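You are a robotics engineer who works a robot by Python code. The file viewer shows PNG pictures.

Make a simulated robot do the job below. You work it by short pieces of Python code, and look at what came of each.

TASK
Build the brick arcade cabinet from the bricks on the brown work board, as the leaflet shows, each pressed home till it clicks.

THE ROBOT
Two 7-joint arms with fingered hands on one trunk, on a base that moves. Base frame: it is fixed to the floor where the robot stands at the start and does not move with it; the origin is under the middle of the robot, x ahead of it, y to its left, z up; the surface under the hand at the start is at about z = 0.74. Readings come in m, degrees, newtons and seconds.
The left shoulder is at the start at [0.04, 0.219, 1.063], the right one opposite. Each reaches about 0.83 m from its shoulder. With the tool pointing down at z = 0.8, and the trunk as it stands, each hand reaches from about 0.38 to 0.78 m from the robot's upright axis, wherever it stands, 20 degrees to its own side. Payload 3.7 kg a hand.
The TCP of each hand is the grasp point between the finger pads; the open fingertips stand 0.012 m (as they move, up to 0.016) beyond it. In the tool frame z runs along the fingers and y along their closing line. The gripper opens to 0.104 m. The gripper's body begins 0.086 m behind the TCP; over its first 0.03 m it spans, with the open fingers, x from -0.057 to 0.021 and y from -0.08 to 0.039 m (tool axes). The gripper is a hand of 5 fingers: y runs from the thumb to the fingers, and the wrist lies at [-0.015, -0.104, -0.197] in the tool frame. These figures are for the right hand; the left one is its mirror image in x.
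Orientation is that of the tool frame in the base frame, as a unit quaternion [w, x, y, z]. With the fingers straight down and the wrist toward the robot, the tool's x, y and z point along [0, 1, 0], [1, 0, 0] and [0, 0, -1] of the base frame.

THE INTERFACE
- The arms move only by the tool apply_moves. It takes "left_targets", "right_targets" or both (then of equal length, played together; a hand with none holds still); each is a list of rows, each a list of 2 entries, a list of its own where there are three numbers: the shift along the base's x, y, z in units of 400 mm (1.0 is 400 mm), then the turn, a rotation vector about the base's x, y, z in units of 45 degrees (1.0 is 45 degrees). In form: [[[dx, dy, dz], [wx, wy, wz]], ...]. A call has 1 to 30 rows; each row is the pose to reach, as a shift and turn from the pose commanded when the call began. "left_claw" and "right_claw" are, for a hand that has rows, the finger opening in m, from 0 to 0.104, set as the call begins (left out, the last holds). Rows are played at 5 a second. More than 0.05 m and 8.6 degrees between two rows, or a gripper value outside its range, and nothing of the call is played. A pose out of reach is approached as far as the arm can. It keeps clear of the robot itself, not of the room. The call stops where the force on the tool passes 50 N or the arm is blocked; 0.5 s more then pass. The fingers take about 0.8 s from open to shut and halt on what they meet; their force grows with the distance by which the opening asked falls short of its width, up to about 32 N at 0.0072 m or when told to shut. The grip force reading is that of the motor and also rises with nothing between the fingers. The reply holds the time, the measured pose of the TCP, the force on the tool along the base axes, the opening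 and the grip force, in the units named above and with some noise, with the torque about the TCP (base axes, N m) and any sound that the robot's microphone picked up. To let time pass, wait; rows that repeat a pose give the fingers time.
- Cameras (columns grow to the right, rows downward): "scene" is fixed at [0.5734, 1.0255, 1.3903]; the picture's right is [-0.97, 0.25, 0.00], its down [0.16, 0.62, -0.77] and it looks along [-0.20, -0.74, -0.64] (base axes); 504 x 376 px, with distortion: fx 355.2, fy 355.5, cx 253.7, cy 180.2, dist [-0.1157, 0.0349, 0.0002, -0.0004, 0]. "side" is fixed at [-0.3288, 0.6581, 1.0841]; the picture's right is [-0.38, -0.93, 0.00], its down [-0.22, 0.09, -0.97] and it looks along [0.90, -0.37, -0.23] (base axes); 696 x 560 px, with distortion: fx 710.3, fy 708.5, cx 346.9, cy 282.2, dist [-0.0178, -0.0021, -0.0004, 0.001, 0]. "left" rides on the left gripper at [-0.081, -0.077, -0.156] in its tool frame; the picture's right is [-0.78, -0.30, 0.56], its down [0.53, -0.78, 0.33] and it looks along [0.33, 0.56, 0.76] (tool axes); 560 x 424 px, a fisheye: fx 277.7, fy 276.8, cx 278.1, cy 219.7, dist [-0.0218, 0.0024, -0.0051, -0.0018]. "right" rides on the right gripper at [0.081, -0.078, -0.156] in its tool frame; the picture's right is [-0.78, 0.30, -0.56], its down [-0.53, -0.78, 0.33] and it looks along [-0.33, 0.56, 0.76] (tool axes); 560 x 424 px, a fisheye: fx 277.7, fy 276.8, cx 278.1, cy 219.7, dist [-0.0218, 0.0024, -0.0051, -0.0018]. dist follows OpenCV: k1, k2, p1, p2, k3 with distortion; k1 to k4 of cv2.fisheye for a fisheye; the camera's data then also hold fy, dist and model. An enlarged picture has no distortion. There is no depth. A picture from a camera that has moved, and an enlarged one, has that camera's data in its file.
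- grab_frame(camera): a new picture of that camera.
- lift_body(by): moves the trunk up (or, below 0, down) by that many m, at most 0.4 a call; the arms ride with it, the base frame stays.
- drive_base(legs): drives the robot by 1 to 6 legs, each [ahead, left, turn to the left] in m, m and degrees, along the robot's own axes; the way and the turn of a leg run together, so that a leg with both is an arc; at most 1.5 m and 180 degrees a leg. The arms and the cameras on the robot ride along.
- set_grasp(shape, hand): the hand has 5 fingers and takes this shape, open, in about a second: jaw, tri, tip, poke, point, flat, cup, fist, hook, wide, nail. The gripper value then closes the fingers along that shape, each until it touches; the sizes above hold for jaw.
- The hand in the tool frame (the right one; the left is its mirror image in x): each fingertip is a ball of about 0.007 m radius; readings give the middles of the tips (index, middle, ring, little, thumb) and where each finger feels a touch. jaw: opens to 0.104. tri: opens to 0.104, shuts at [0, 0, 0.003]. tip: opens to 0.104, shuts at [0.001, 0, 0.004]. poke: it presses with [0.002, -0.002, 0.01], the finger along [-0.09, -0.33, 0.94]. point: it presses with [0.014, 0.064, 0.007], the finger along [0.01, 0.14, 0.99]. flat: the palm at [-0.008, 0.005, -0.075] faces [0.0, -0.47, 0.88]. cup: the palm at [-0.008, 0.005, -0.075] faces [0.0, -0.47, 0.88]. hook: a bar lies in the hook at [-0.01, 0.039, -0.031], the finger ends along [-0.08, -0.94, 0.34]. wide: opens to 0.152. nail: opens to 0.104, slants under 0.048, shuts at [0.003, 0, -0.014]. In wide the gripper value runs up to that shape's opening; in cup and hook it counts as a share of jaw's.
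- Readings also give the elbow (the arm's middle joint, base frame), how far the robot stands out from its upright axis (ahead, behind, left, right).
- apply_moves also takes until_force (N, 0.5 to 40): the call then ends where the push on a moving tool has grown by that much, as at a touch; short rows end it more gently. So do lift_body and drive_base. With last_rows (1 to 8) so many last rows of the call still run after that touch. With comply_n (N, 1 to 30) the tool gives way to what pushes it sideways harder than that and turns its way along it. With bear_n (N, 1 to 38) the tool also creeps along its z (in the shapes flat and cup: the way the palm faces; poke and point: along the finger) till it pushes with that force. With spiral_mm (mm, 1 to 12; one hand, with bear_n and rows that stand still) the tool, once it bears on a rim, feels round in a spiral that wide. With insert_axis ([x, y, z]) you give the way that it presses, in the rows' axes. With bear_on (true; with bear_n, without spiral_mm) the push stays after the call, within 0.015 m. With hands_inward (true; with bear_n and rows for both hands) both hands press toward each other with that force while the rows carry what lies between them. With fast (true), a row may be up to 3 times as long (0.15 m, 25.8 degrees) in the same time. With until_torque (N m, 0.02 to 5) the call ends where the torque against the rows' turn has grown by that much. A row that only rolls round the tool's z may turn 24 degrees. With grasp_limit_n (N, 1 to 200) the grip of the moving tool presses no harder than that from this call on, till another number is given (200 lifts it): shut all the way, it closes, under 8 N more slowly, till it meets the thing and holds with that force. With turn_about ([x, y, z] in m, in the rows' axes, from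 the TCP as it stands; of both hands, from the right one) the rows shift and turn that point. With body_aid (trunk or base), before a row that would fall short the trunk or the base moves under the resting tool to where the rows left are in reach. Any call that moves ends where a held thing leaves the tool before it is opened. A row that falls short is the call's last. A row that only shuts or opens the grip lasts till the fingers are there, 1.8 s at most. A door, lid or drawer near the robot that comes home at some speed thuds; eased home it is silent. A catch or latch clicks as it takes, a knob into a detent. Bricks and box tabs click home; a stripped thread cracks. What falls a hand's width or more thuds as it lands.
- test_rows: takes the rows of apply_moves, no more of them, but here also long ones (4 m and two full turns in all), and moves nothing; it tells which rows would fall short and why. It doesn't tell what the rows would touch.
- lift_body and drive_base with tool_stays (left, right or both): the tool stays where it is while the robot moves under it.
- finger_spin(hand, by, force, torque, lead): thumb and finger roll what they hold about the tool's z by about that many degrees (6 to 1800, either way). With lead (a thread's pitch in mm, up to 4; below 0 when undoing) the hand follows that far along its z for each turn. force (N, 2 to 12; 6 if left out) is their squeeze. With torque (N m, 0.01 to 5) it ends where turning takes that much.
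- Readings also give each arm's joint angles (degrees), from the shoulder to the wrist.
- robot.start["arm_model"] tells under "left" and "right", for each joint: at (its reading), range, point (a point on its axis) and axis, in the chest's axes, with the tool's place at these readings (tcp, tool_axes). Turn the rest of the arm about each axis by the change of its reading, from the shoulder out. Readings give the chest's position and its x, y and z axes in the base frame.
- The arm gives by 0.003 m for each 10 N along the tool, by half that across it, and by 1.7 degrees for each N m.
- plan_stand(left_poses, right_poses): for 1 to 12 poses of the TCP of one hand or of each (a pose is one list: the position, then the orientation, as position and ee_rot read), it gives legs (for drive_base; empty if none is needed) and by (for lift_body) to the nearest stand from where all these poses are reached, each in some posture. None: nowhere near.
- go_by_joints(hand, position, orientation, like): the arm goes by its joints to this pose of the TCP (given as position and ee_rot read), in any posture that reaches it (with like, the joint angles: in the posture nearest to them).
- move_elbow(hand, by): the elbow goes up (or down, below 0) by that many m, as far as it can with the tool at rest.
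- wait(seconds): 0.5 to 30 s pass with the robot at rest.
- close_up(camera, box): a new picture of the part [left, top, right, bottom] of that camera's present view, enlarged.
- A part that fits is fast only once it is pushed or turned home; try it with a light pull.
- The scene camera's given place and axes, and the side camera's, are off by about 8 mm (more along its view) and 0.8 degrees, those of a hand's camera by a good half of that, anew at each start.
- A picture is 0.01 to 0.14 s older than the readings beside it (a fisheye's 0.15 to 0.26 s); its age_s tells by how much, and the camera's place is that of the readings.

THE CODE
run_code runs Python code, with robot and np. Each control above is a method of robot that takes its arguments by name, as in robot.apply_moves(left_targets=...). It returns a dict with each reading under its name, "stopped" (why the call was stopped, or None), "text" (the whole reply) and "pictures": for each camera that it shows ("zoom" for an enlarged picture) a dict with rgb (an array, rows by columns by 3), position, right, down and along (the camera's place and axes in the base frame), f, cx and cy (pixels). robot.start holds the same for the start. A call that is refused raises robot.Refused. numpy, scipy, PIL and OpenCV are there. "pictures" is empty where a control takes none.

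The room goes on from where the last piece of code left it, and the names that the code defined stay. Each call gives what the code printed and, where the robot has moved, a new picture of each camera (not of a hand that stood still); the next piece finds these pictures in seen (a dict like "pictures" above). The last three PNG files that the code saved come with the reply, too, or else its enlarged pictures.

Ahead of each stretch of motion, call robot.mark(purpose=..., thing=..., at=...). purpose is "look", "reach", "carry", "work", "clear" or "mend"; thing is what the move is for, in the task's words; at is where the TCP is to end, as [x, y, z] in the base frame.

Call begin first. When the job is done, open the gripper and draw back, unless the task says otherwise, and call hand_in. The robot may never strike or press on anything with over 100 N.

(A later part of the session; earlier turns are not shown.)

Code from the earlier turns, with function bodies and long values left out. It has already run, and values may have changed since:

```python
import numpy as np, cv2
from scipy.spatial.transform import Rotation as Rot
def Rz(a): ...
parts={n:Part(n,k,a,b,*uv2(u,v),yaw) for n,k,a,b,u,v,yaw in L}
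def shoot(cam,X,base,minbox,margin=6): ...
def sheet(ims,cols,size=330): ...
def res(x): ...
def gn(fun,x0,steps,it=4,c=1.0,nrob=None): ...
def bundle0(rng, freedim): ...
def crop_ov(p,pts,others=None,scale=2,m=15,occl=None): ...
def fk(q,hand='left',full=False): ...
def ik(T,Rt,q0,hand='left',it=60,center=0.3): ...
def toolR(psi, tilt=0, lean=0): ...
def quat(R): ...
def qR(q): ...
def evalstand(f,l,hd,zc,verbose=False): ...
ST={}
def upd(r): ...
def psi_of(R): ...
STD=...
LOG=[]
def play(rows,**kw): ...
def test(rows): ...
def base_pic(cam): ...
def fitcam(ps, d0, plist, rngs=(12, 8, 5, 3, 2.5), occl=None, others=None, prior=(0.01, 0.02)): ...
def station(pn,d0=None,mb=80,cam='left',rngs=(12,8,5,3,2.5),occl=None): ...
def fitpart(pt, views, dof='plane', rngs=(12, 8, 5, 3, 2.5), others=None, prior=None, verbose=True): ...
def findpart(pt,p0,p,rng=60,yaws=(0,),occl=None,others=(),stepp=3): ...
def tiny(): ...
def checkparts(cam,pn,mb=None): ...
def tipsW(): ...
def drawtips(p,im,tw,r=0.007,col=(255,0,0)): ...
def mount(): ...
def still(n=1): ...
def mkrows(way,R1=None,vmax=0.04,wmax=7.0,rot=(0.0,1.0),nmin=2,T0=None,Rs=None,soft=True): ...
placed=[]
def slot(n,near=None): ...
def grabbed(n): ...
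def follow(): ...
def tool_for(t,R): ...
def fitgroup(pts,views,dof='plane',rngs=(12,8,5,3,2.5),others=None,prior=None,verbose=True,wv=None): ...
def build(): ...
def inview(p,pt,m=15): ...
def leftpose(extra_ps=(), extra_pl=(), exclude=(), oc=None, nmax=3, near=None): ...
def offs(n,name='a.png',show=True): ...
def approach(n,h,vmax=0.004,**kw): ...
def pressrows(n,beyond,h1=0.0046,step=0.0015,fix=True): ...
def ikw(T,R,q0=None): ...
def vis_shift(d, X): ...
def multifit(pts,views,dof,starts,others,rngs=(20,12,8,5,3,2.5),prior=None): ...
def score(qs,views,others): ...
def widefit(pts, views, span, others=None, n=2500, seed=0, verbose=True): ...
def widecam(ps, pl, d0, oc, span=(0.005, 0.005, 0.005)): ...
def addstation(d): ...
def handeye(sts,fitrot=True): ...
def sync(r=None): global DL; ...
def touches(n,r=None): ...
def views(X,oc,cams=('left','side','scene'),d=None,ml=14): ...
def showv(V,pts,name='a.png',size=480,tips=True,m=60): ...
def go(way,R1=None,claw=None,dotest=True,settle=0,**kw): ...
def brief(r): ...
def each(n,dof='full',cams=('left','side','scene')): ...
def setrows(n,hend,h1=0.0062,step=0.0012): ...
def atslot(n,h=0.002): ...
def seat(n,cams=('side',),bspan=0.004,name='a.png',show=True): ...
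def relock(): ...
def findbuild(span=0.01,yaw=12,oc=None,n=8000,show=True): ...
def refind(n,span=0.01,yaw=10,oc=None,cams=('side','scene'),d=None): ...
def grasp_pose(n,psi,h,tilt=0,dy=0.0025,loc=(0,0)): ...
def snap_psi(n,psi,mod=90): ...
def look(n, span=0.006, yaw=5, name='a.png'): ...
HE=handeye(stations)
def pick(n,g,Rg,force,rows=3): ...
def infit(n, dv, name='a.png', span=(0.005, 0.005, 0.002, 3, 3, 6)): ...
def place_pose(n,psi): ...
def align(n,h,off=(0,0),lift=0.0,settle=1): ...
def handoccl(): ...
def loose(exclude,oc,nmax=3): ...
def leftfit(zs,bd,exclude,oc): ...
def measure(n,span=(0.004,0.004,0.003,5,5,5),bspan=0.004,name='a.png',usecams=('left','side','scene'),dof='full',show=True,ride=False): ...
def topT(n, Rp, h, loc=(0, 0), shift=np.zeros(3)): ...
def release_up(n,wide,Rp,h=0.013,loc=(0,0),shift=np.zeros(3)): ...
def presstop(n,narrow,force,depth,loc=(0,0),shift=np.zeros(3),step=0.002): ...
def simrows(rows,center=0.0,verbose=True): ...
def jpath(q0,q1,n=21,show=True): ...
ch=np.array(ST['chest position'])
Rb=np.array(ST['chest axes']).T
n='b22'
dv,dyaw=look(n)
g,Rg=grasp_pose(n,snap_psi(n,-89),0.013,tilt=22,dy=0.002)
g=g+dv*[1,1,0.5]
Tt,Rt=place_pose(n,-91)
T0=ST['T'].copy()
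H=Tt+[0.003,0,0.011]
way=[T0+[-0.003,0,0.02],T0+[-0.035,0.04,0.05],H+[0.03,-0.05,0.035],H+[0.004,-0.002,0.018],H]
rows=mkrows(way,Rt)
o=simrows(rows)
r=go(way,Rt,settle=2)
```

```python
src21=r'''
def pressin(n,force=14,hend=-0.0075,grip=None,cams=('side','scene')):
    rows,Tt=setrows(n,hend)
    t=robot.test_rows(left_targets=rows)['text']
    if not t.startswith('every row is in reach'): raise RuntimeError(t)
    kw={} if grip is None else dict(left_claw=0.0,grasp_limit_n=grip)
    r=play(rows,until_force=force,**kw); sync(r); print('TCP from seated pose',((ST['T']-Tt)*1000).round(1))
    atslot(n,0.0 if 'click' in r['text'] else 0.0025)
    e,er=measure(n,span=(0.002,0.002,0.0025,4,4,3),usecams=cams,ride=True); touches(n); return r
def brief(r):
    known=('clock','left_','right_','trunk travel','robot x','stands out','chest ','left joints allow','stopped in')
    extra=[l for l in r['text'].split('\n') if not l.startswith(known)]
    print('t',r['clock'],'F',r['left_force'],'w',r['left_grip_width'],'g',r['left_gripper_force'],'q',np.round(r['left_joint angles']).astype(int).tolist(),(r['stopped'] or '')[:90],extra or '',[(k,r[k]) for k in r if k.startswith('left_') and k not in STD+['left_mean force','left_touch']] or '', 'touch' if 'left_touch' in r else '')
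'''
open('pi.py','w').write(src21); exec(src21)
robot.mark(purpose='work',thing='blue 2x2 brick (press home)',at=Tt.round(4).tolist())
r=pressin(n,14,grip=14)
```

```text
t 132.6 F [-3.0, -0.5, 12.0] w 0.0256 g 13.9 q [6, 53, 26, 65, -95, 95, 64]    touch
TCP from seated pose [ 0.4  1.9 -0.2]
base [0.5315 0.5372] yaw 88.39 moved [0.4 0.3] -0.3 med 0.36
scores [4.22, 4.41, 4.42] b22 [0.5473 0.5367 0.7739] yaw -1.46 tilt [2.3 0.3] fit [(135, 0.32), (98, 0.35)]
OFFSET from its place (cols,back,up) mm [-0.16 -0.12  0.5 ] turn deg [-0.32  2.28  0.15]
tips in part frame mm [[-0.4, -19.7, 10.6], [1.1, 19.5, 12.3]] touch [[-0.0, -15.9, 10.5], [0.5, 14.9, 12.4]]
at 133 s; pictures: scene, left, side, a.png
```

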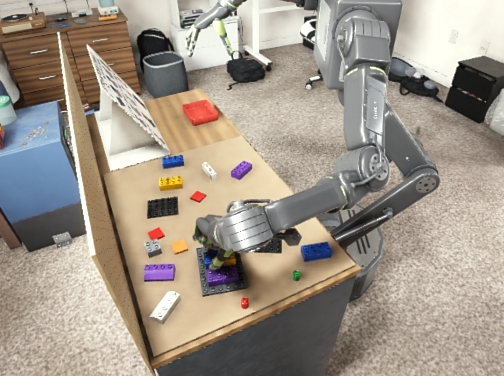

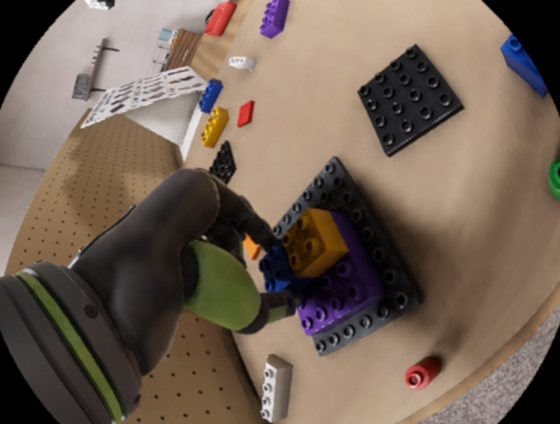

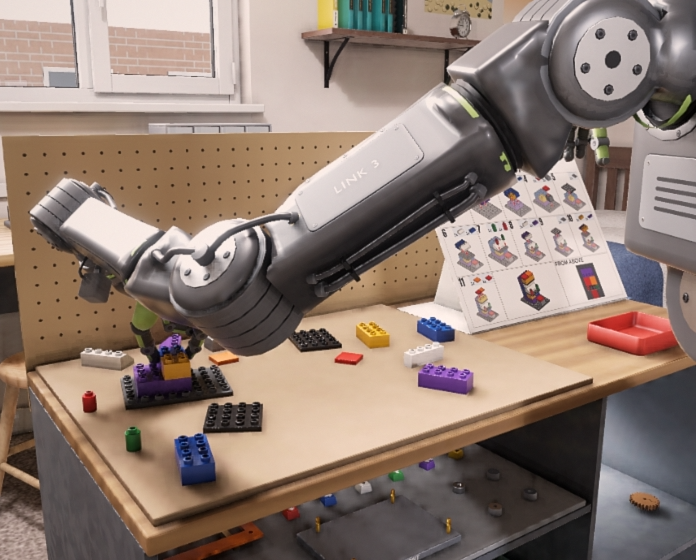

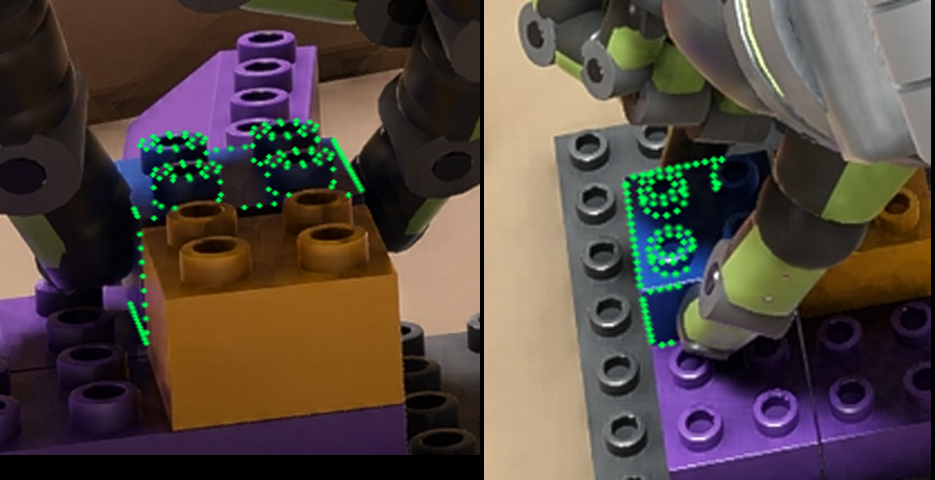

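```python
rows=[[[-0.0004*i/0.4,0,-0.0008*i/0.4],[0,0,0]] for i in range(1,6)]
r=play(rows,until_force=6); sync(r)
atslot(n,0.0); e,er=measure(n,span=(0.002,0.002,0.0025,4,4,3),usecams=('side','scene'),ride=True); touches(n)
```

```text
t 133.8 F [-1.6, 1.7, 15.8] w 0.0256 g 14.1 q [5, 53, 27, 65, -95, 94, 64]  ['heard: click']  touch
base [0.5315 0.5372] yaw 88.40 moved [ 0. -0.] 0.0 med 0.36
scores [4.44, 4.43, 4.43] b22 [0.5474 0.5367 0.7734] yaw -1.44 tilt [0.1 0.5] fit [(138, 0.4), (111, 0.29)]
OFFSET from its place (cols,back,up) mm [-0.06 -0.13 -0.01] turn deg [-0.5   0.12  0.16]
tips in part frame mm [[-0.9, -18.9, 9.8], [0.6, 20.3, 11.5]] touch [[-0.6, -14.9, 10.2], [0.0, 17.2, 10.7]]
at 134 s; pictures: scene, side, a.png
```

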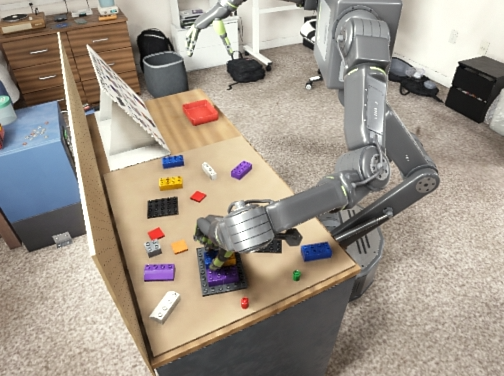

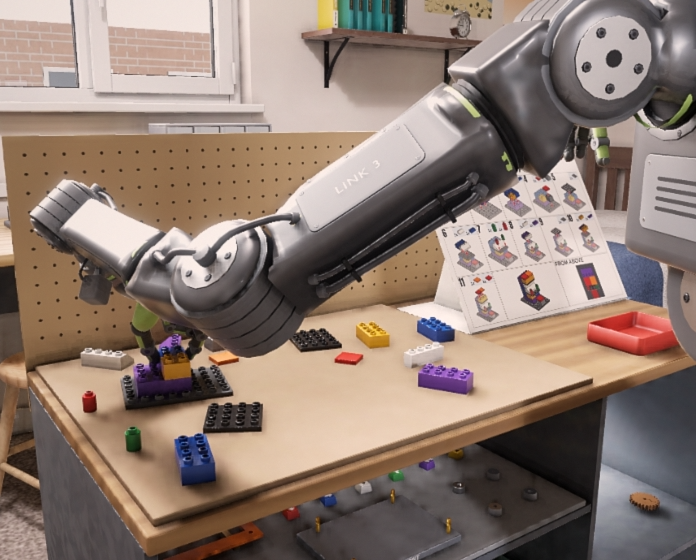

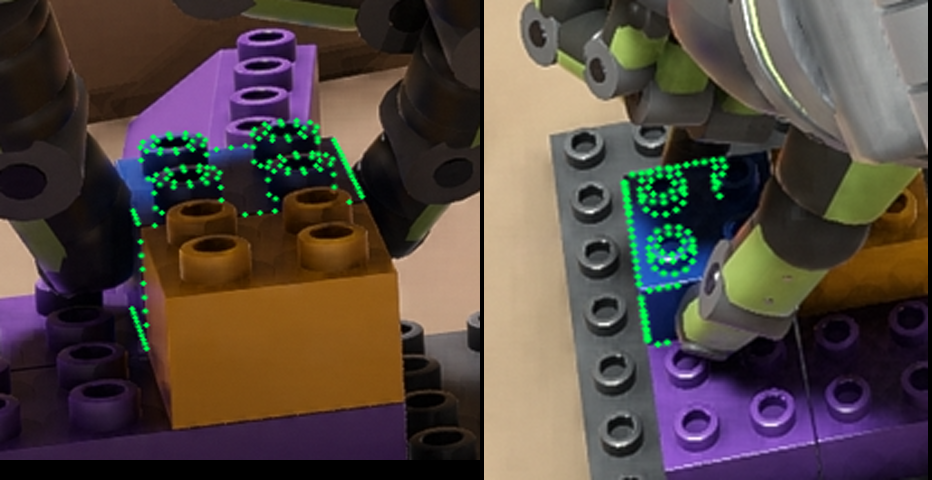

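```python
placed.append('b22'); relock()
src22=r'''
def letgo(wide,up=0.04,side=(0,0),unload=None):
    F=ST['left_force'][2]
    u=unload if unload is not None else max(0.0,0.00052*F+0.0008)
    if u>0.0025: r=play([[[0,0,u*0.6/0.4],[0,0,0]],[[0,0,u/0.4],[0,0,0]]]); sync(r)
    T0=ST['T'].copy()
    rows=[[[0,0,0.001/0.4],[0,0,0]]]+mkrows([T0+[0,0,min(0.018,up*0.6)],T0+[side[0],side[1],up]],None,vmax=0.02,soft=False)
    t=robot.test_rows(left_targets=rows)['text']
    if not t.startswith('every row is in reach'): raise RuntimeError(t)
    r=play(rows,left_claw=wide); sync(r); return r
def postures(T,R,branch=-1,n=14,seed=0):
    global ch,Rb
    ch=np.array(ST['chest position']); Rb=np.array(ST['chest axes']).T; out=[]
    for j2,j3 in((30,-50),(45,-50),(60,-50),(75,-50),(85,-55),(95,-60),(105,-60),(115,-60),(100,-85),(110,-85),(85,-85),(100,-30),(110,-30)):
        q,e,P=ik(Rb.T@(np.asarray(T)-ch),Rb.T@R,[20,j2,j3,95,30,45*branch,50],it=40,center=0)
        if e<0.001 and q[5]*branch>0: out.append((q,Rb@P[3]+ch))
    return sorted(out,key=lambda z:z[1][2])
def jdev(q0,q1,n=21):
    ch=np.array(ST['chest position']); Rb=np.array(ST['chest axes']).T
    P=np.array([Rb@fk(np.array(q0)*(1-u)+np.array(q1)*u)[0]+ch for u in np.linspace(0,1,n)])
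    d=P[-1]-P[0]; L=np.linalg.norm(d); d/=L; s=np.clip((P-P[0])@d,0,L)
    return np.linalg.norm(P-P[0]-s[:,None]*d,axis=1).max(),np.linalg.norm(np.diff(P,axis=0),axis=1).sum()
'''
open('lg.py','w').write(src22); exec(src22)
robot.mark(purpose='clear',thing='blue 2x2 brick',at=(ST['T']+[0,0,0.05]).round(4).tolist())
r=letgo(0.046,0.05,(-0.008,-0.015))
q0=np.array(ST['left_joint angles'])
n='blueA'; g,Rg=grasp_pose(n,snap_psi(n,0),0.0115,dy=0.002)
for Tm,psi in((g+[-0.005,0.01,0.05],0),(np.array([0.56,0.30,0.835]),0),(np.array([0.54,0.40,0.84]),0),(np.array([0.53,0.44,0.845]),-10)):
    for q1,el in postures(Tm,toolR(psi))[::2]:
        print(Tm.round(2),q1.round().astype(int),el.round(2),np.round(jdev(q0,q1),3),{k:float(v) for k,v in jpath(q0,q1,show=False).items()})
tiny()
```

```text
t 134.5 F [-0.1, 0.0, 5.6] w 0.0254 g 14.2 q [5, 53, 27, 66, -95, 95, 64]    touch
t 136.2 F [-0.3, 0.8, 0.1] w 0.0454 g 0.1 q [3, 54, 32, 76, -93, 98, 73]    
[0.6  0.13 0.81] [ 37  29 -38 102  16 -90  51] [0.33 0.37 0.91] [0.262 0.696] {'peg': 0.003, 'zmin': 0.805, 'ymin': 0.034, 'elbow': 0.907}
[0.6  0.13 0.81] [ 38  30 -40 102  17 -89  53] [0.34 0.38 0.92] [0.263 0.699] {'peg': 0.004, 'zmin': 0.805, 'ymin': 0.034, 'elbow': 0.911}
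[0.6  0.13 0.81] [ 42  33 -46 102  21 -88  57] [0.35 0.39 0.93] [0.265 0.707] {'peg': 0.009, 'zmin': 0.805, 'ymin': 0.034, 'elbow': 0.922}
[0.6  0.13 0.81] [ 44  34 -49 102  23 -87  60] [0.35 0.4  0.94] [0.267 0.713] {'peg': 0.012, 'zmin': 0.805, 'ymin': 0.034, 'elbow': 0.927}
[0.6  0.13 0.81] [ 44  35 -50 102  23 -87  60] [0.35 0.4  0.95] [0.267 0.714] {'peg': 0.013, 'zmin': 0.805, 'ymin': 0.034, 'elbow': 0.928}
[0.6  0.13 0.81] [ 45  35 -51 102  23 -87  60] [0.36 0.4  0.95] [0.267 0.715] {'peg': 0.013, 'zmin': 0.805, 'ymin': 0.034, 'elbow': 0.929}
[0.6  0.13 0.81] [ 53  39 -62 102  29 -83  68] [0.37 0.41 0.98] [0.269 0.735] {'peg': 0.025, 'zmin': 0.805, 'ymin': 0.034, 'elbow': 0.941}
[0.56 0.3  0.84] [ 19  59 -22 118  35 -79  50] [0.26 0.52 0.97] [0.29  0.669] {'peg': 0.036, 'zmin': 0.827, 'ymin': 0.2, 'elbow': 0.954}
[0.56 0.3  0.84] [ 23  63 -29 118  37 -76  54] [0.26 0.53 1.  ] [0.289 0.675] {'peg': 0.042, 'zmin': 0.827, 'ymin': 0.2, 'elbow': 0.954}
[0.56 0.3  0.84] [ 29  67 -37 118  39 -73  58] [0.27 0.54 1.02] [0.289 0.682] {'peg': 0.049, 'zmin': 0.827, 'ymin': 0.2, 'elbow': 0.954}
[0.56 0.3  0.84] [ 31  68 -40 118  39 -72  59] [0.27 0.54 1.03] [0.288 0.686] {'peg': 0.052, 'zmin': 0.827, 'ymin': 0.2, 'elbow': 0.954}
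[0.56 0.3  0.84] [ 34  69 -44 118  39 -71  60] [0.27 0.54 1.03] [0.288 0.69 ] {'peg': 0.054, 'zmin': 0.827, 'ymin': 0.2, 'elbow': 0.954}
[0.56 0.3  0.84] [ 34  69 -44 118  39 -71  60] [0.27 0.54 1.03] [0.288 0.69 ] {'peg': 0.055, 'zmin': 0.827, 'ymin': 0.2, 'elbow': 0.954}
[0.56 0.3  0.84] [ 46  72 -59 118  41 -67  65] [0.28 0.55 1.06] [0.288 0.709] {'peg': 0.061, 'zmin': 0.827, 'ymin': 0.2, 'elbow': 0.954}
[0.54 0.4  0.84] [ 42  91 -61 117  49 -48  58] [0.21 0.59 1.13] [0.293 0.682] {'peg': 0.072, 'zmin': 0.832, 'ymin': 0.264, 'elbow': 0.954}
[0.54 0.4  0.84] [ 32  91 -51 117  49 -48  59] [0.21 0.59 1.13] [0.285 0.663] {'peg': 0.071, 'zmin': 0.832, 'ymin': 0.277, 'elbow': 0.954}
[0.54 0.4  0.84] [ 28  91 -47 117  49 -48  59] [0.22 0.59 1.13] [0.282 0.654] {'peg': 0.071, 'zmin': 0.832, 'ymin': 0.283, 'elbow': 0.954}
[0.54 0.4  0.84] [ 24  91 -43 117  49 -48  59] [0.22 0.59 1.13] [0.279 0.646] {'peg': 0.071, 'zmin': 0.832, 'ymin': 0.288, 'elbow': 0.954}
[0.54 0.4  0.84] [ 20  91 -39 117  49 -48  59] [0.22 0.59 1.13] [0.276 0.638] {'peg': 0.071, 'zmin': 0.832, 'ymin': 0.294, 'elbow': 0.954}
[0.54 0.4  0.84] [ 17  91 -37 117  49 -48  59] [0.22 0.59 1.13] [0.274 0.634] {'peg': 0.071, 'zmin': 0.832, 'ymin': 0.297, 'elbow': 0.954}
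[0.54 0.4  0.84] [  7  92 -26 117  49 -48  59] [0.22 0.59 1.13] [0.266 0.614] {'peg': 0.072, 'zmin': 0.832, 'ymin': 0.3, 'elbow': 0.954}
[0.53 0.44 0.84] [ 37  99 -60 112  65 -33  36] [0.19 0.59 1.16] [0.296 0.675] {'peg': 0.074, 'zmin': 0.834, 'ymin': 0.277, 'elbow': 0.954}
[0.53 0.44 0.84] [ 26 100 -51 112  65 -31  38] [0.19 0.59 1.17] [0.284 0.648] {'peg': 0.077, 'zmin': 0.834, 'ymin': 0.286, 'elbow': 0.954}
[0.53 0.44 0.84] [ 23 100 -48 112  65 -30  38] [0.19 0.59 1.17] [0.281 0.639] {'peg': 0.078, 'zmin': 0.834, 'ymin': 0.288, 'elbow': 0.954}
[0.53 0.44 0.84] [ 19 101 -46 112  65 -30  39] [0.2  0.59 1.18] [0.276 0.629] {'peg': 0.08, 'zmin': 0.834, 'ymin': 0.291, 'elbow': 0.954}
[0.53 0.44 0.84] [ 17 101 -44 112  65 -29  40] [0.2  0.59 1.18] [0.273 0.624] {'peg': 0.081, 'zmin': 0.834, 'ymin': 0.292, 'elbow': 0.954}
[0.53 0.44 0.84] [ 12 103 -40 112  64 -27  41] [0.2  0.58 1.19] [0.266 0.607] {'peg': 0.084, 'zmin': 0.834, 'ymin': 0.296, 'elbow': 0.954}
[0.53 0.44 0.84] [  4 105 -35 112  63 -24  45] [0.21 0.58 1.2 ] [0.254 0.582] {'peg': 0.089, 'zmin': 0.834, 'ymin': 0.299, 'elbow': 0.954}
at 136 s; pictures: scene, left, side, z.png
```

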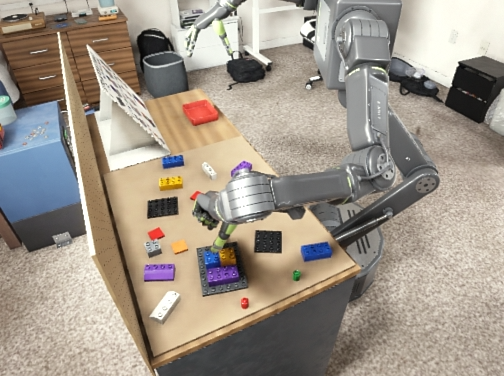

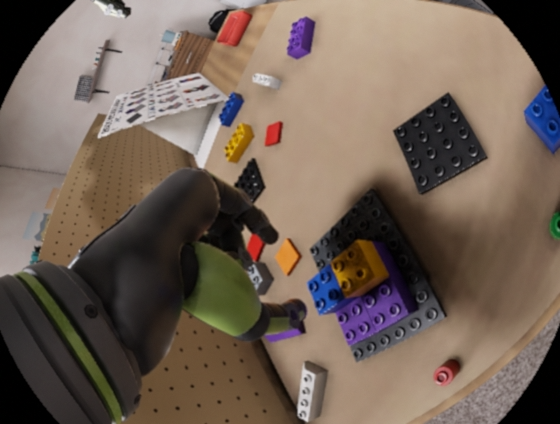

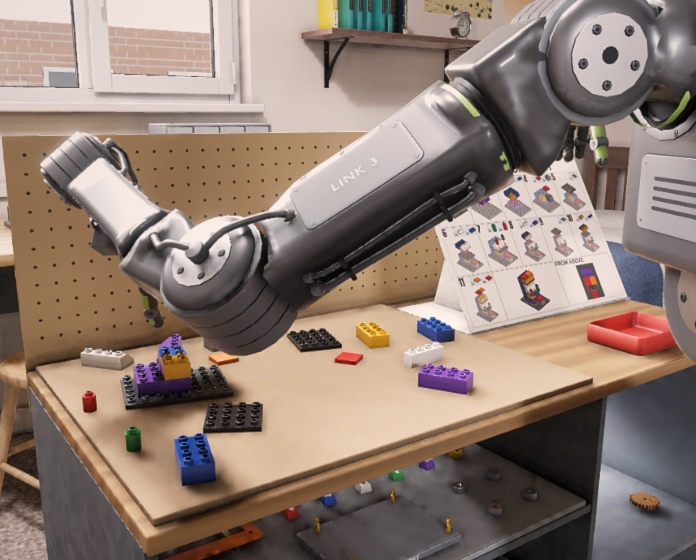

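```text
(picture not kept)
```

```python
def swivels(T,R,q_init,n=40,step=0.12):
    # walk along the self-motion in both directions
    ch=np.array(ST['chest position']); Rb=np.array(ST['chest axes']).T; Tl=Rb.T@(np.asarray(T)-ch); Rl=Rb.T@R; out=[]
    q0,e,P=ik(Tl,Rl,q_init,it=60,center=0)
    if e>0.001: return []
    out.append((q0,Rb@P[3]+ch))
    for sg in(1,-1):
        q=q0.copy(); prev=None
        for i in range(n):
            t,R_,P,A=fk(q,'left',True); J=np.vstack([np.cross(A,t-P).T,0.2*A.T]); v=np.linalg.svd(J)[2][-1]
            v=v*(sg*np.sign(v[1] or 1) if prev is None else np.sign(v@prev)); prev=v
            q,e,P=ik(Tl,Rl,q+np.degrees(v*step),it=5,center=0)
            if e>0.001: break
            out.append((q.copy(),Rb@P[3]+ch))
    return out
Th=g+[-0.003,0.006,0.05]
ends=[z for z in swivels(Th,Rg,[45,35,-50,100,23,-87,60]) if 0.97<z[1][2]<1.1][::2]
print([(z[0].round().astype(int).tolist(),z[1].round(2).tolist()) for z in ends])
best=[]
for Tm in([0.53,0.45,0.84],[0.54,0.38,0.84]):
  for psi in(-60,-45,-30):
    for qm,el in swivels(Tm,toolR(psi),q0)[::3]:
        if qm[5]<0 or el[2]<1.05: continue
        d1=jdev(q0,qm,11)
        for qe,ele in ends[::2]:
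            d2=jdev(qm,qe,11); best.append((d1[1]+d2[1],d1[0],d2[0],Tm,psi,qm,el,qe,ele))
best.sort(key=lambda z:z[0])
for z in best[:6]: print(np.round(z[:3],3),z[3],z[4],z[5].round().astype(int),z[6].round(2),z[7].round().astype(int),z[8].round(2),{k:float(v) for k,v in jpath(q0,z[5],show=False).items()},{k:float(v) for k,v in jpath(z[5],z[7],show=False).items()})
```

```text
[([51, 38, -59, 101, 27, -84, 66], [0.37, 0.41, 0.97]), ([58, 40, -69, 101, 31, -81, 71], [0.38, 0.41, 1.0]), ([64, 42, -78, 101, 35, -77, 76], [0.39, 0.42, 1.03]), ([72, 42, -88, 101, 38, -74, 81], [0.4, 0.42, 1.05]), ([79, 42, -97, 101, 41, -70, 86], [0.41, 0.42, 1.08])]
[0.54  0.02  0.111] [0.53, 0.45, 0.84] -60 [-29  87  16  89 -59  54 117] [0.21 0.59 1.11] [ 79  42 -97 101  41 -70  86] [0.41 0.42 1.08] {'peg': 0.153, 'zmin': 0.832, 'ymin': 0.405, 'elbow': 0.954} {'peg': 0.069, 'zmin': 0.803, 'ymin': 0.03, 'elbow': 0.997}
[0.546 0.02  0.132] [0.53, 0.45, 0.84] -60 [-29  87  16  89 -59  54 117] [0.21 0.59 1.11] [ 64  42 -78 101  35 -77  76] [0.39 0.42 1.03] {'peg': 0.153, 'zmin': 0.832, 'ymin': 0.405, 'elbow': 0.954} {'peg': 0.054, 'zmin': 0.802, 'ymin': 0.03, 'elbow': 0.982}
[0.55  0.021 0.106] [0.53, 0.45, 0.84] -60 [-45  88  29  89 -57  53 116] [0.21 0.59 1.12] [ 79  42 -97 101  41 -70  86] [0.41 0.42 1.08] {'peg': 0.153, 'zmin': 0.832, 'ymin': 0.405, 'elbow': 0.954} {'peg': 0.071, 'zmin': 0.799, 'ymin': 0.03, 'elbow': 0.99}
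[0.56  0.021 0.127] [0.53, 0.45, 0.84] -60 [-45  88  29  89 -57  53 116] [0.21 0.59 1.12] [ 64  42 -78 101  35 -77  76] [0.39 0.42 1.03] {'peg': 0.153, 'zmin': 0.832, 'ymin': 0.405, 'elbow': 0.954} {'peg': 0.057, 'zmin': 0.796, 'ymin': 0.03, 'elbow': 0.975}
[0.562 0.02  0.147] [0.53, 0.45, 0.84] -60 [-29  87  16  89 -59  54 117] [0.21 0.59 1.11] [ 51  38 -59 101  27 -84  66] [0.37 0.41 0.97] {'peg': 0.153, 'zmin': 0.832, 'ymin': 0.405, 'elbow': 0.954} {'peg': 0.045, 'zmin': 0.798, 'ymin': 0.03, 'elbow': 0.954}
[0.57  0.019 0.132] [0.53, 0.45, 0.84] -45 [-45  81  34  96 -74  49 140] [0.18 0.59 1.09] [ 64  42 -78 101  35 -77  76] [0.39 0.42 1.03] {'peg': 0.148, 'zmin': 0.832, 'ymin': 0.408, 'elbow': 0.954} {'peg': 0.064, 'zmin': 0.803, 'ymin': 0.03, 'elbow': 0.967}
at 136 s; pictures: none, as the robot has not moved
```

```python
src23=r'''
def to_robot(T,R):
    c0=np.array([0.53,0.4,0.75]); G=Rot.from_rotvec(HE[9:12]).as_matrix()
    return G.T@(np.asarray(T)-c0-HE[6:9])+c0,G.T@R
def goj(T,R,like):
    Tr,Rr=to_robot(T,R)
    r=upd(robot.go_by_joints(hand='left',position=[float(x) for x in Tr],orientation=[float(x) for x in quat(Rr)],like=[float(x) for x in like])); brief(r); sync(); LOG.append(r)
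    print('   T',ST['T'].round(4),'elbow',r['left_elbow'],'chest z',r['chest position'][2])
    if r['stopped']: raise RuntimeError(r['stopped'])
    return r
'''
open('gj.py','w').write(src23); exec(src23)
Te=np.array([0.575,0.24,0.835]); best=[]
ends=[z for z in swivels(Te,Rg,[45,55,-50,110,30,-75,60]) if 0.99<z[1][2]<1.07][::2]
for Tm in([0.535,0.44,0.84],):
  for psi in(-60,-45):
    for qm,el in swivels(Tm,toolR(psi),q0)[::2]:
        if qm[5]<0 or el[2]<1.05: continue
        d1=jdev(q0,qm,11)
        for qe,ele in ends:
            d2=jdev(qm,qe,11); best.append((d1[1]+d2[1]+0.0003*(abs(qm-q0).max()+abs(qm-qe).max()),d1[0],d2[0],Tm,psi,qm,el,qe,ele))
best.sort(key=lambda z:z[0]); z=best[0]
c1,c2=jpath(q0,z[5]),jpath(z[5],z[7]); print(np.round(z[:3],3),z[3],z[4],z[5].round(),z[6].round(2),z[7].round(),z[8].round(2))
if c2['peg']>0.05 and c2['zmin']>0.805 and z[2]<0.16:
    robot.mark(purpose='reach',thing='blue 2x4 brick',at=g.round(4).tolist())
    goj(z[3],toolR(z[4]),z[5]); goj(Te,Rg,z[7])
    r=go([g+[-0.002,0.012,0.04],g+[0,0,0.026]],Rg,claw=0.078,settle=2)
    dv,dyaw=look(n)
```

```text
{'peg': np.float64(0.149), 'zmin': np.float64(0.832), 'ymin': np.float64(0.395), 'elbow': np.float64(0.954)} TCP [[0.53, 0.52, 0.84], [0.55, 0.51, 0.86], [0.56, 0.49, 0.86], [0.56, 0.47, 0.86], [0.55, 0.45, 0.85], [0.54, 0.44, 0.84]]
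{'peg': np.float64(0.07), 'zmin': np.float64(0.827), 'ymin': np.float64(0.14), 'elbow': np.float64(1.05)} TCP [[0.54, 0.44, 0.84], [0.6, 0.35, 0.88], [0.66, 0.31, 0.92], [0.68, 0.28, 0.92], [0.65, 0.25, 0.88], [0.58, 0.24, 0.84]]
[0.545 0.032 0.138] [0.535, 0.44, 0.84] -60 [ -7.  88.  -8.  89. -59.  53. 118.] [0.22 0.59 1.11] [ 66.  63. -80. 115.  40. -70.  73.] [0.33 0.51 1.07]
t 138.2 F [0.2, 0.0, 0.3] w 0.0453 g 0.1 q [-12, 94, -10, 90, -49, 47, 114]    
   T [0.5368 0.4404 0.8394] elbow [0.2233, 0.5841, 1.1476] chest z 1.1324
t 141.9 F [-0.2, -0.7, 0.3] w 0.0453 g 0.2 q [64, 64, -77, 116, 40, -72, 72]    
   T [0.5762 0.2396 0.8345] elbow [0.3301, 0.5147, 1.0617] chest z 1.1269
t 144.4 F [0.4, 0.6, 0.9] w 0.0799 g 0.0 q [63, 41, -80, 100, 33, -76, 78]    
   T [0.6067 0.1242 0.7892] err mm [0.5 0.3 0.4] roterr [ 0.01 -0.07 -0.08] elbow [0.39, 0.4103, 1.0213]
fixed cams: moved [ 0.2 -0.3] -0.0 med 0.48
hand cam: part seen at [ 0.9  1.4 -1.1] -0.1 med 0.36
at 144 s; pictures: scene, left, side, a.png
```

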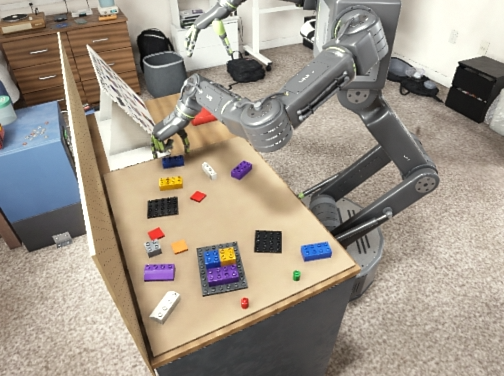

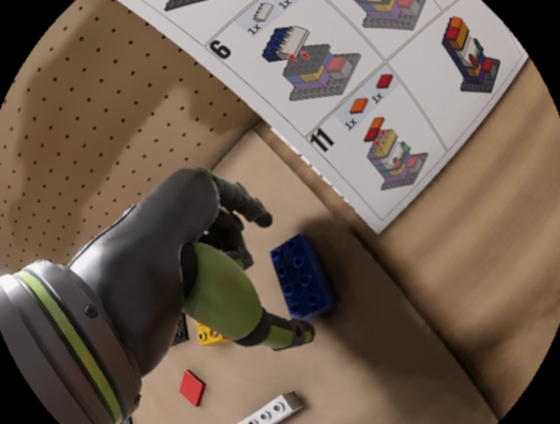

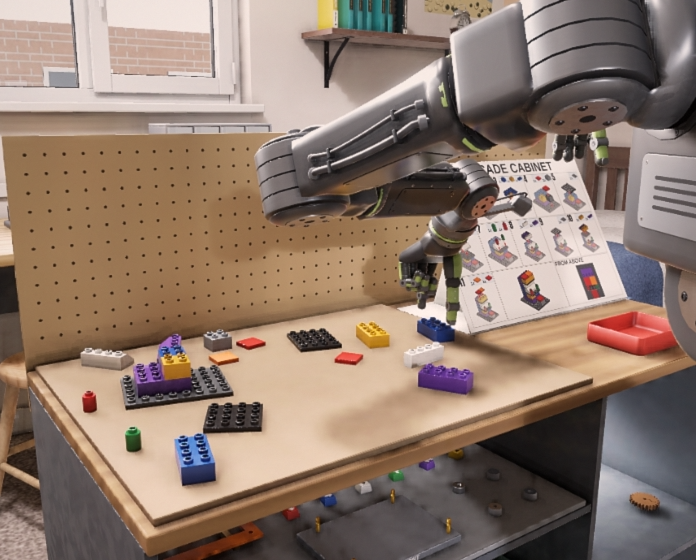

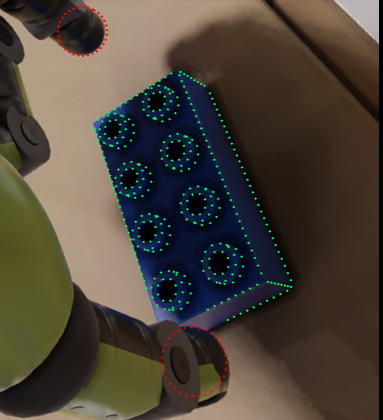

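```python
g,Rg=grasp_pose(n,snap_psi(n,0),0.011,dy=0.002); g=g+dv*[1,1,0.5]
r=pick(n,g,Rg,10,rows=5); LOG.append(r); infit(n,dv*[1,1,0.5],'b.png')
Tt,Rt=place_pose(n,-1.6); print(Tt,psi_of(Rt))
T0=ST['T'].copy(); Rm=parts['base'].R@Rz(-np.pi/2); H=Tt+Rm@[0,0.003,0.011]
way=[T0+[0,0.003,0.022],T0+[-0.012,0.06,0.06],H+[0.005,-0.07,0.04],H+[0,-0.004,0.03],H+[0,0,0.016],H]
rows=mkrows(way,Rt); o=simrows(rows); print(o[-1][2],[z[0].round().astype(int).tolist()[4:] for z in o[::3]])
```

```text
t 146.1 F [-0.1, 0.3, -0.2] w 0.0799 g 0.0 q [60, 40, -81, 97, 30, -73, 79]    
   T [0.6063 0.1247 0.7622] err mm [-0.8 -0.7  0.5] roterr [ 0.04 -0.05 -0.07] elbow [0.3848, 0.4106, 1.0061]
t 148.6 F [-0.5, 0.1, 0.4] w 0.059 g 10.2 q [60, 40, -81, 97, 30, -73, 79]    touch
[0.0007, 0.0378, 0.0044] [-0.0005, -0.0347, 0.0026]
blueA [0.6087 0.1254 0.7474] yaw -1.16 tilt [-1.   0.3] fit [(284, 0.4)]
tips in part frame mm [[35.7, 0.4, 9.6], [-36.8, -1.8, 12.6]] touch [[32.5, 0.0, 9.8], [-32.8, -0.3, 11.9]]
[0.53032747 0.56843241 0.78801142] -0.8240000663827615
elbow z [1.01, 1.01, 1.02, 1.04, 1.05, 1.06, 1.07, 1.09, 1.1, 1.12, 1.13, 1.14, 1.15, 1.16, 1.16, 1.16, 1.16, 1.15, 1.15, 1.15] end [ 53. 100. -85.  93.  87. -22.  12.] maxerr 0.0
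[0.17402531 0.59290218 1.15355858] [[30, -73, 78], [36, -76, 75], [41, -67, 69], [49, -51, 58], [66, -35, 36], [88, -25, 11], [87, -23, 12]]
at 149 s; pictures: scene, left, side, b.png
```

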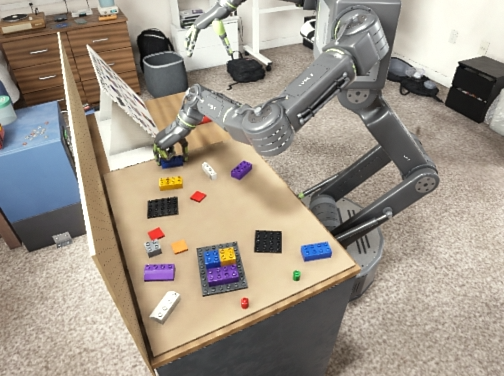

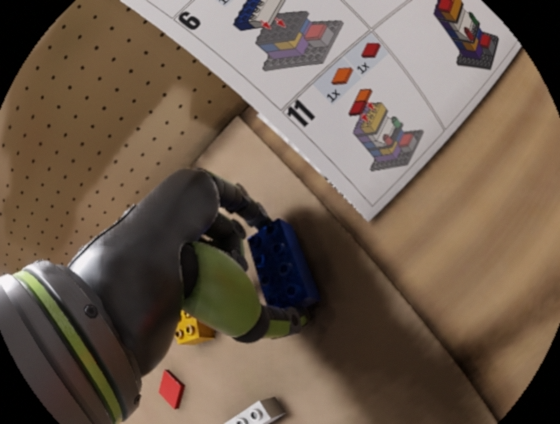

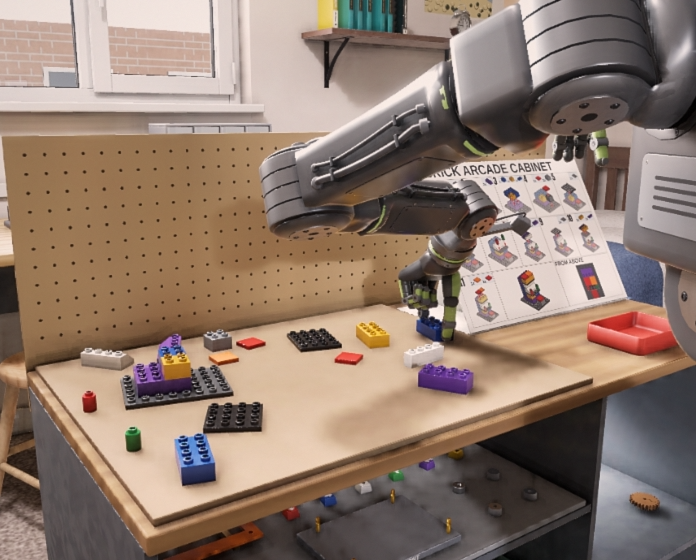

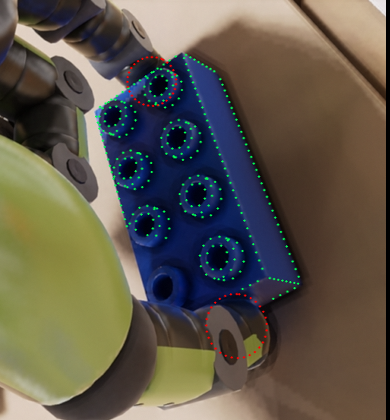

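```python
robot.mark(purpose='carry',thing='blue 2x4 brick',at=Tt.round(4).tolist())
r=go(way,Rt,settle=2); follow()
e,er=measure(n); touches(n)
```

```text
t 153.1 F [1.3, -0.8, -0.3] w 0.0586 g 10.3 q [53, 100, -84, 93, 86, -23, 13]    touch
   T [0.5294 0.5732 0.7991] err mm [-1.1  1.8  0.1] roterr [-0.07 -0.2   0.38] elbow [0.1744, 0.5953, 1.154]
base [0.5311 0.5372] yaw 88.47 moved [-0.4  0. ] 0.1 med 0.38
left cam shift [ 2.1 -1.7  0.4] med 0.45 n 1822
scores [2.57, 4.35, 4.35] blueA [0.5331 0.5715 0.7855] yaw 0.26 tilt [1.  0.2] fit [(290, 0.44), (136, 0.47), (126, 0.42)]
OFFSET from its place (cols,back,up) mm [ 1.06  2.28 12.11] turn deg [-0.25  1.04  1.79]
tips in part frame mm [[33.8, 2.0, 9.3], [-38.9, 1.1, 10.3]] touch [[29.7, 2.7, 10.5], [-34.9, 1.2, 10.6]]
at 153 s; pictures: scene, left, side, a.png
```

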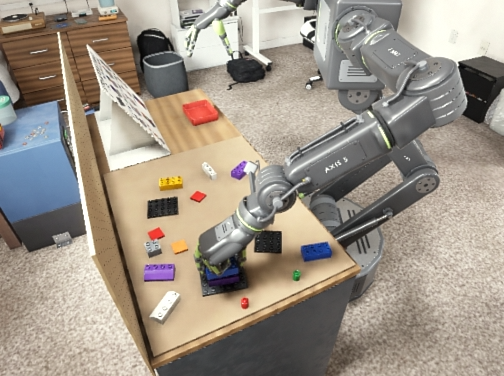

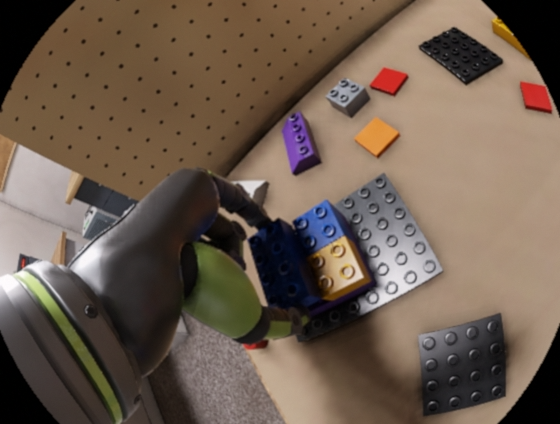

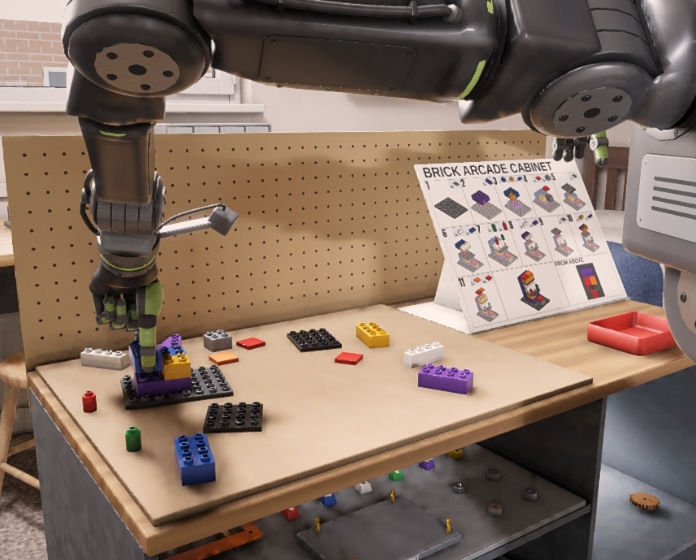

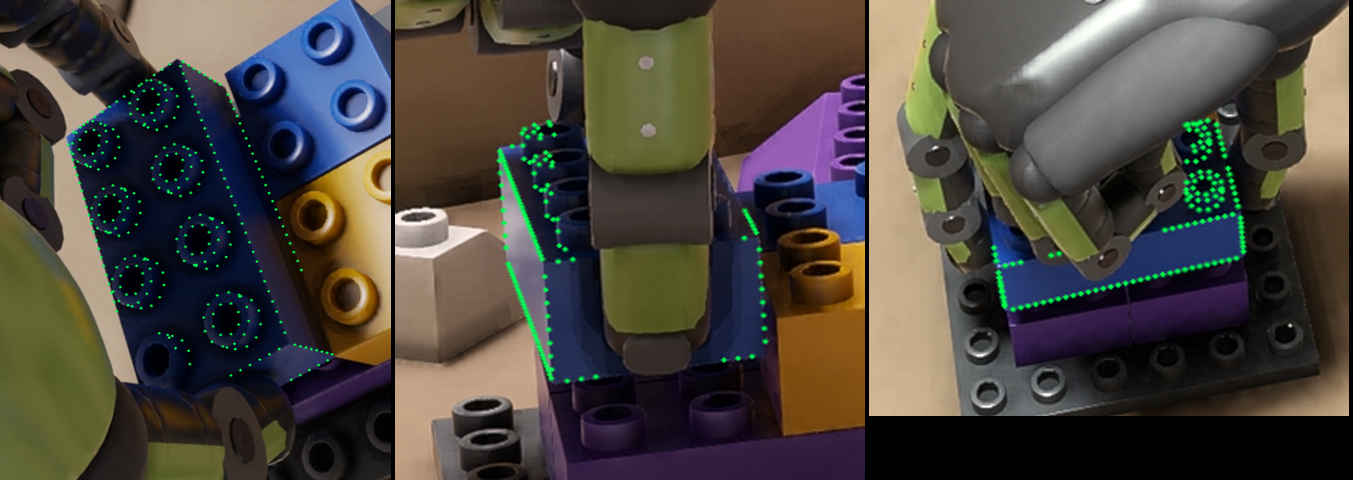

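```python
src24=r'''
def setdown(n,off=(0,0),hend=0.0008,cams=('side','scene'),force=5):
    Rm=parts['base'].R@Rz(-np.pi/2); o=Rm@np.array([off[0],off[1],0])
    parts[n].t=parts[n].t-o; rows,Tt=setrows(n,hend,h1=0.0058); parts[n].t=parts[n].t+o
    t=robot.test_rows(left_targets=rows)['text']
    if not t.startswith('every row is in reach'): raise RuntimeError(t)
    r=play(rows,until_force=force); sync(r); print('TCP from seated pose',((ST['T']-Tt)*1000).round(1))
    atslot(n,0.0033)
    e,er=measure(n,span=(0.003,0.003,0.002,4,4,3),usecams=cams,ride=True); touches(n); return e,er
def push(n,force,depth=0.011,lat=(0,0),grip=None,cams=('side','scene'),step=0.0013):
    Rm=parts['base'].R@Rz(-np.pi/2); o=Rm@np.array([lat[0],lat[1],0]); m=int(np.ceil(depth/step))
    rows=[[[o[0]*i/m/0.4,o[1]*i/m/0.4,-depth*i/m/0.4],[0,0,0]] for i in range(1,m+1)]
    kw={} if grip is None else dict(left_claw=0.0,grasp_limit_n=grip)
    r=play(rows,until_force=force,**kw); sync(r)
    atslot(n,0.0 if 'click' in r['text'] else 0.0015)
    e,er=measure(n,span=(0.002,0.002,0.0025,4,4,3),usecams=cams,ride=True); touches(n); return r
'''
open('sd.py','w').write(src24); exec(src24)
robot.mark(purpose='work',thing='blue 2x4 brick (press home)',at=Tt.round(4).tolist())
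e,er=setdown(n,off=(0,-0.0004))
```

```text
t 155.5 F [0.0, -0.4, 2.6] w 0.0586 g 9.8 q [52, 100, -86, 93, 88, -20, 10] stopped in row 8 (left hand): the force on the tool changed by as much as was asked; the c   touch
TCP from seated pose [ 1.6 -0.1  3.7]
base [0.5302 0.5381] yaw 88.16 moved [-0.9  0.8] -0.3 med 0.39
scores [4.65, 4.65, 4.65] blueA [0.5312 0.5701 0.7769] yaw -1.84 tilt [-0.   0.3] fit [(134, 0.25), (141, 0.34)]
OFFSET from its place (cols,back,up) mm [-0.03  0.06  3.47] turn deg [-0.26 -0.01  0.  ]
tips in part frame mm [[36.1, 0.7, 9.2], [-38.1, 0.9, 11.4]] touch [[31.4, 0.5, 9.7], [-31.8, 1.0, 10.7]]
at 155 s; pictures: scene, left, side, a.png
```

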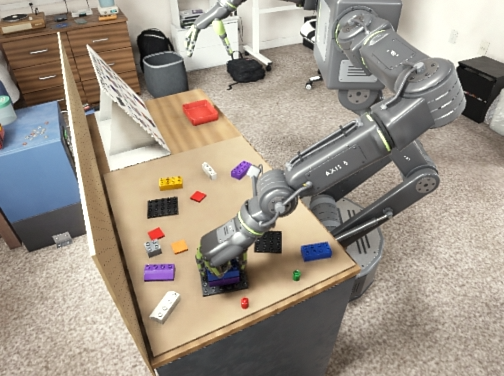

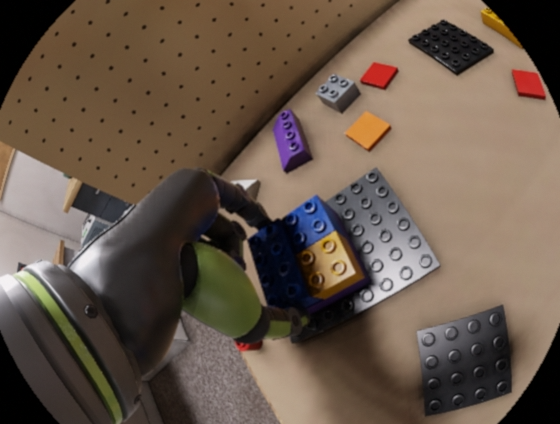

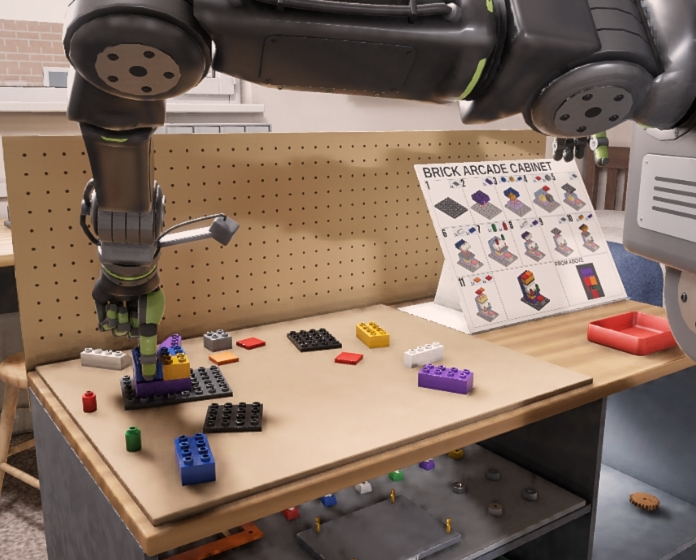

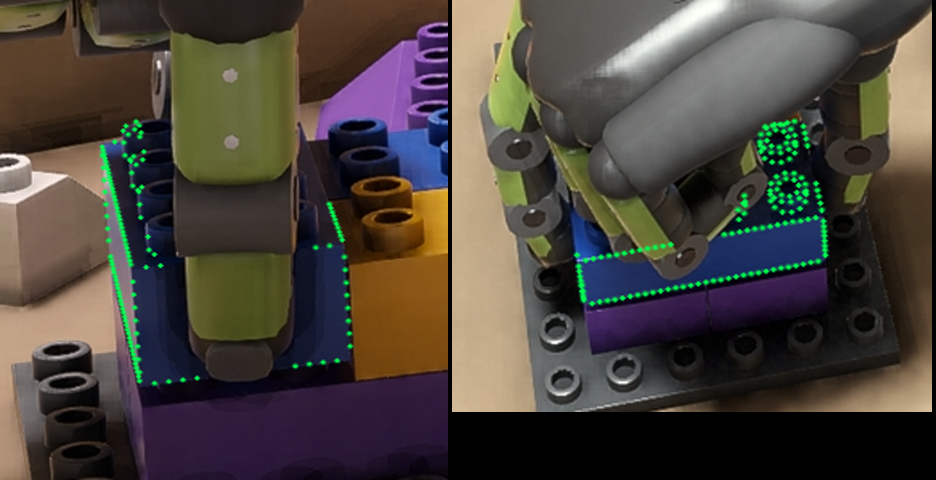

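```python
r=push(n,15,depth=0.012,grip=14)
```

```text
t 158.3 F [-0.3, 0.4, 4.0] w 0.0576 g 14.6 q [52, 99, -86, 92, 87, -19, 11] stopped in row 10 (left hand): the force on the tool changed by as much as was asked; the    touch
base [0.5309 0.5391] yaw 87.59 moved [0.7 1. ] -0.6 med 0.40
scores [4.68, 4.67, 4.67] blueA [0.5321 0.5711 0.7764] yaw -2.51 tilt [-0.   0.4] fit [(121, 0.33), (125, 0.29)]
OFFSET from its place (cols,back,up) mm [-0.09  0.03  2.98] turn deg [-0.44 -0.02 -0.1 ]
tips in part frame mm [[34.7, 2.3, 8.9], [-38.4, 1.9, 9.7]] touch [[30.3, 1.4, 8.4], [-34.0, 0.1, 9.7]]
at 158 s; pictures: scene, side, a.png
```

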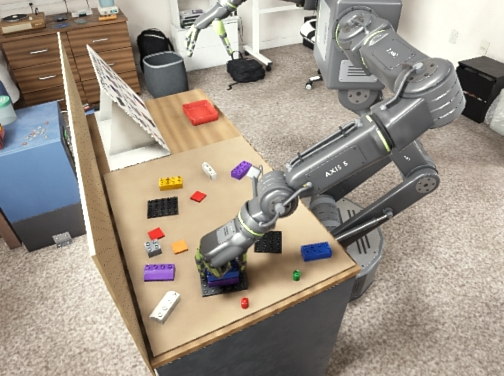

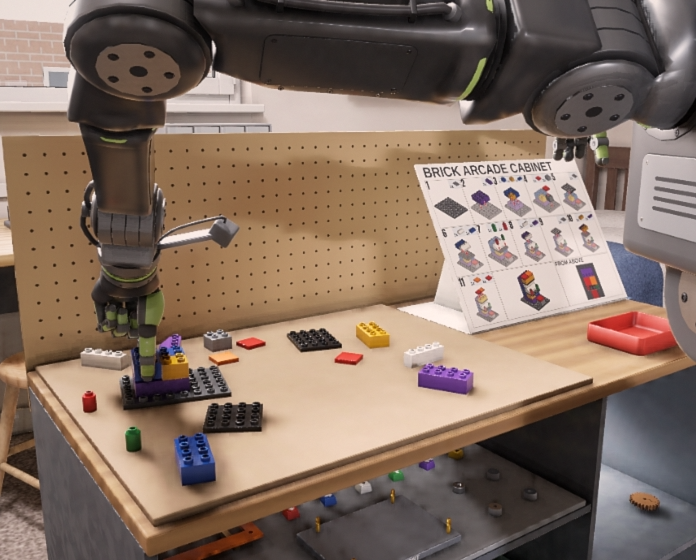

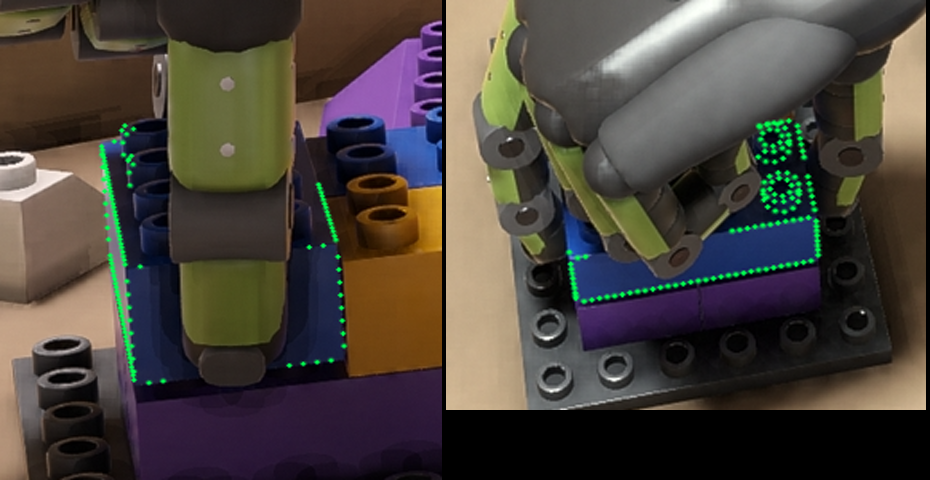

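```python
r=push(n,21,depth=0.017,grip=18,step=0.0017)
```

```text
t 160.8 F [-2.8, 0.7, 22.5] w 0.0546 g 18.0 q [51, 98, -86, 91, 88, -18, 9]  ['heard: click']  touch
base [0.5308 0.5389] yaw 87.56 moved [-0.1 -0.1] -0.0 med 0.39
scores [4.05, 4.04, 4.04] blueA [0.532  0.5709 0.7735] yaw -2.50 tilt [ 0.  -0.1] fit [(118, 0.32), (121, 0.19)]
OFFSET from its place (cols,back,up) mm [-0.12  0.04  0.08] turn deg [ 0.11  0.01 -0.05]
tips in part frame mm [[34.4, 1.7, 6.1], [-37.8, 0.3, 6.4]] touch [[30.3, 1.4, 6.2], [-32.6, 0.7, 5.6]]
at 161 s; pictures: scene, left, side, a.png
```

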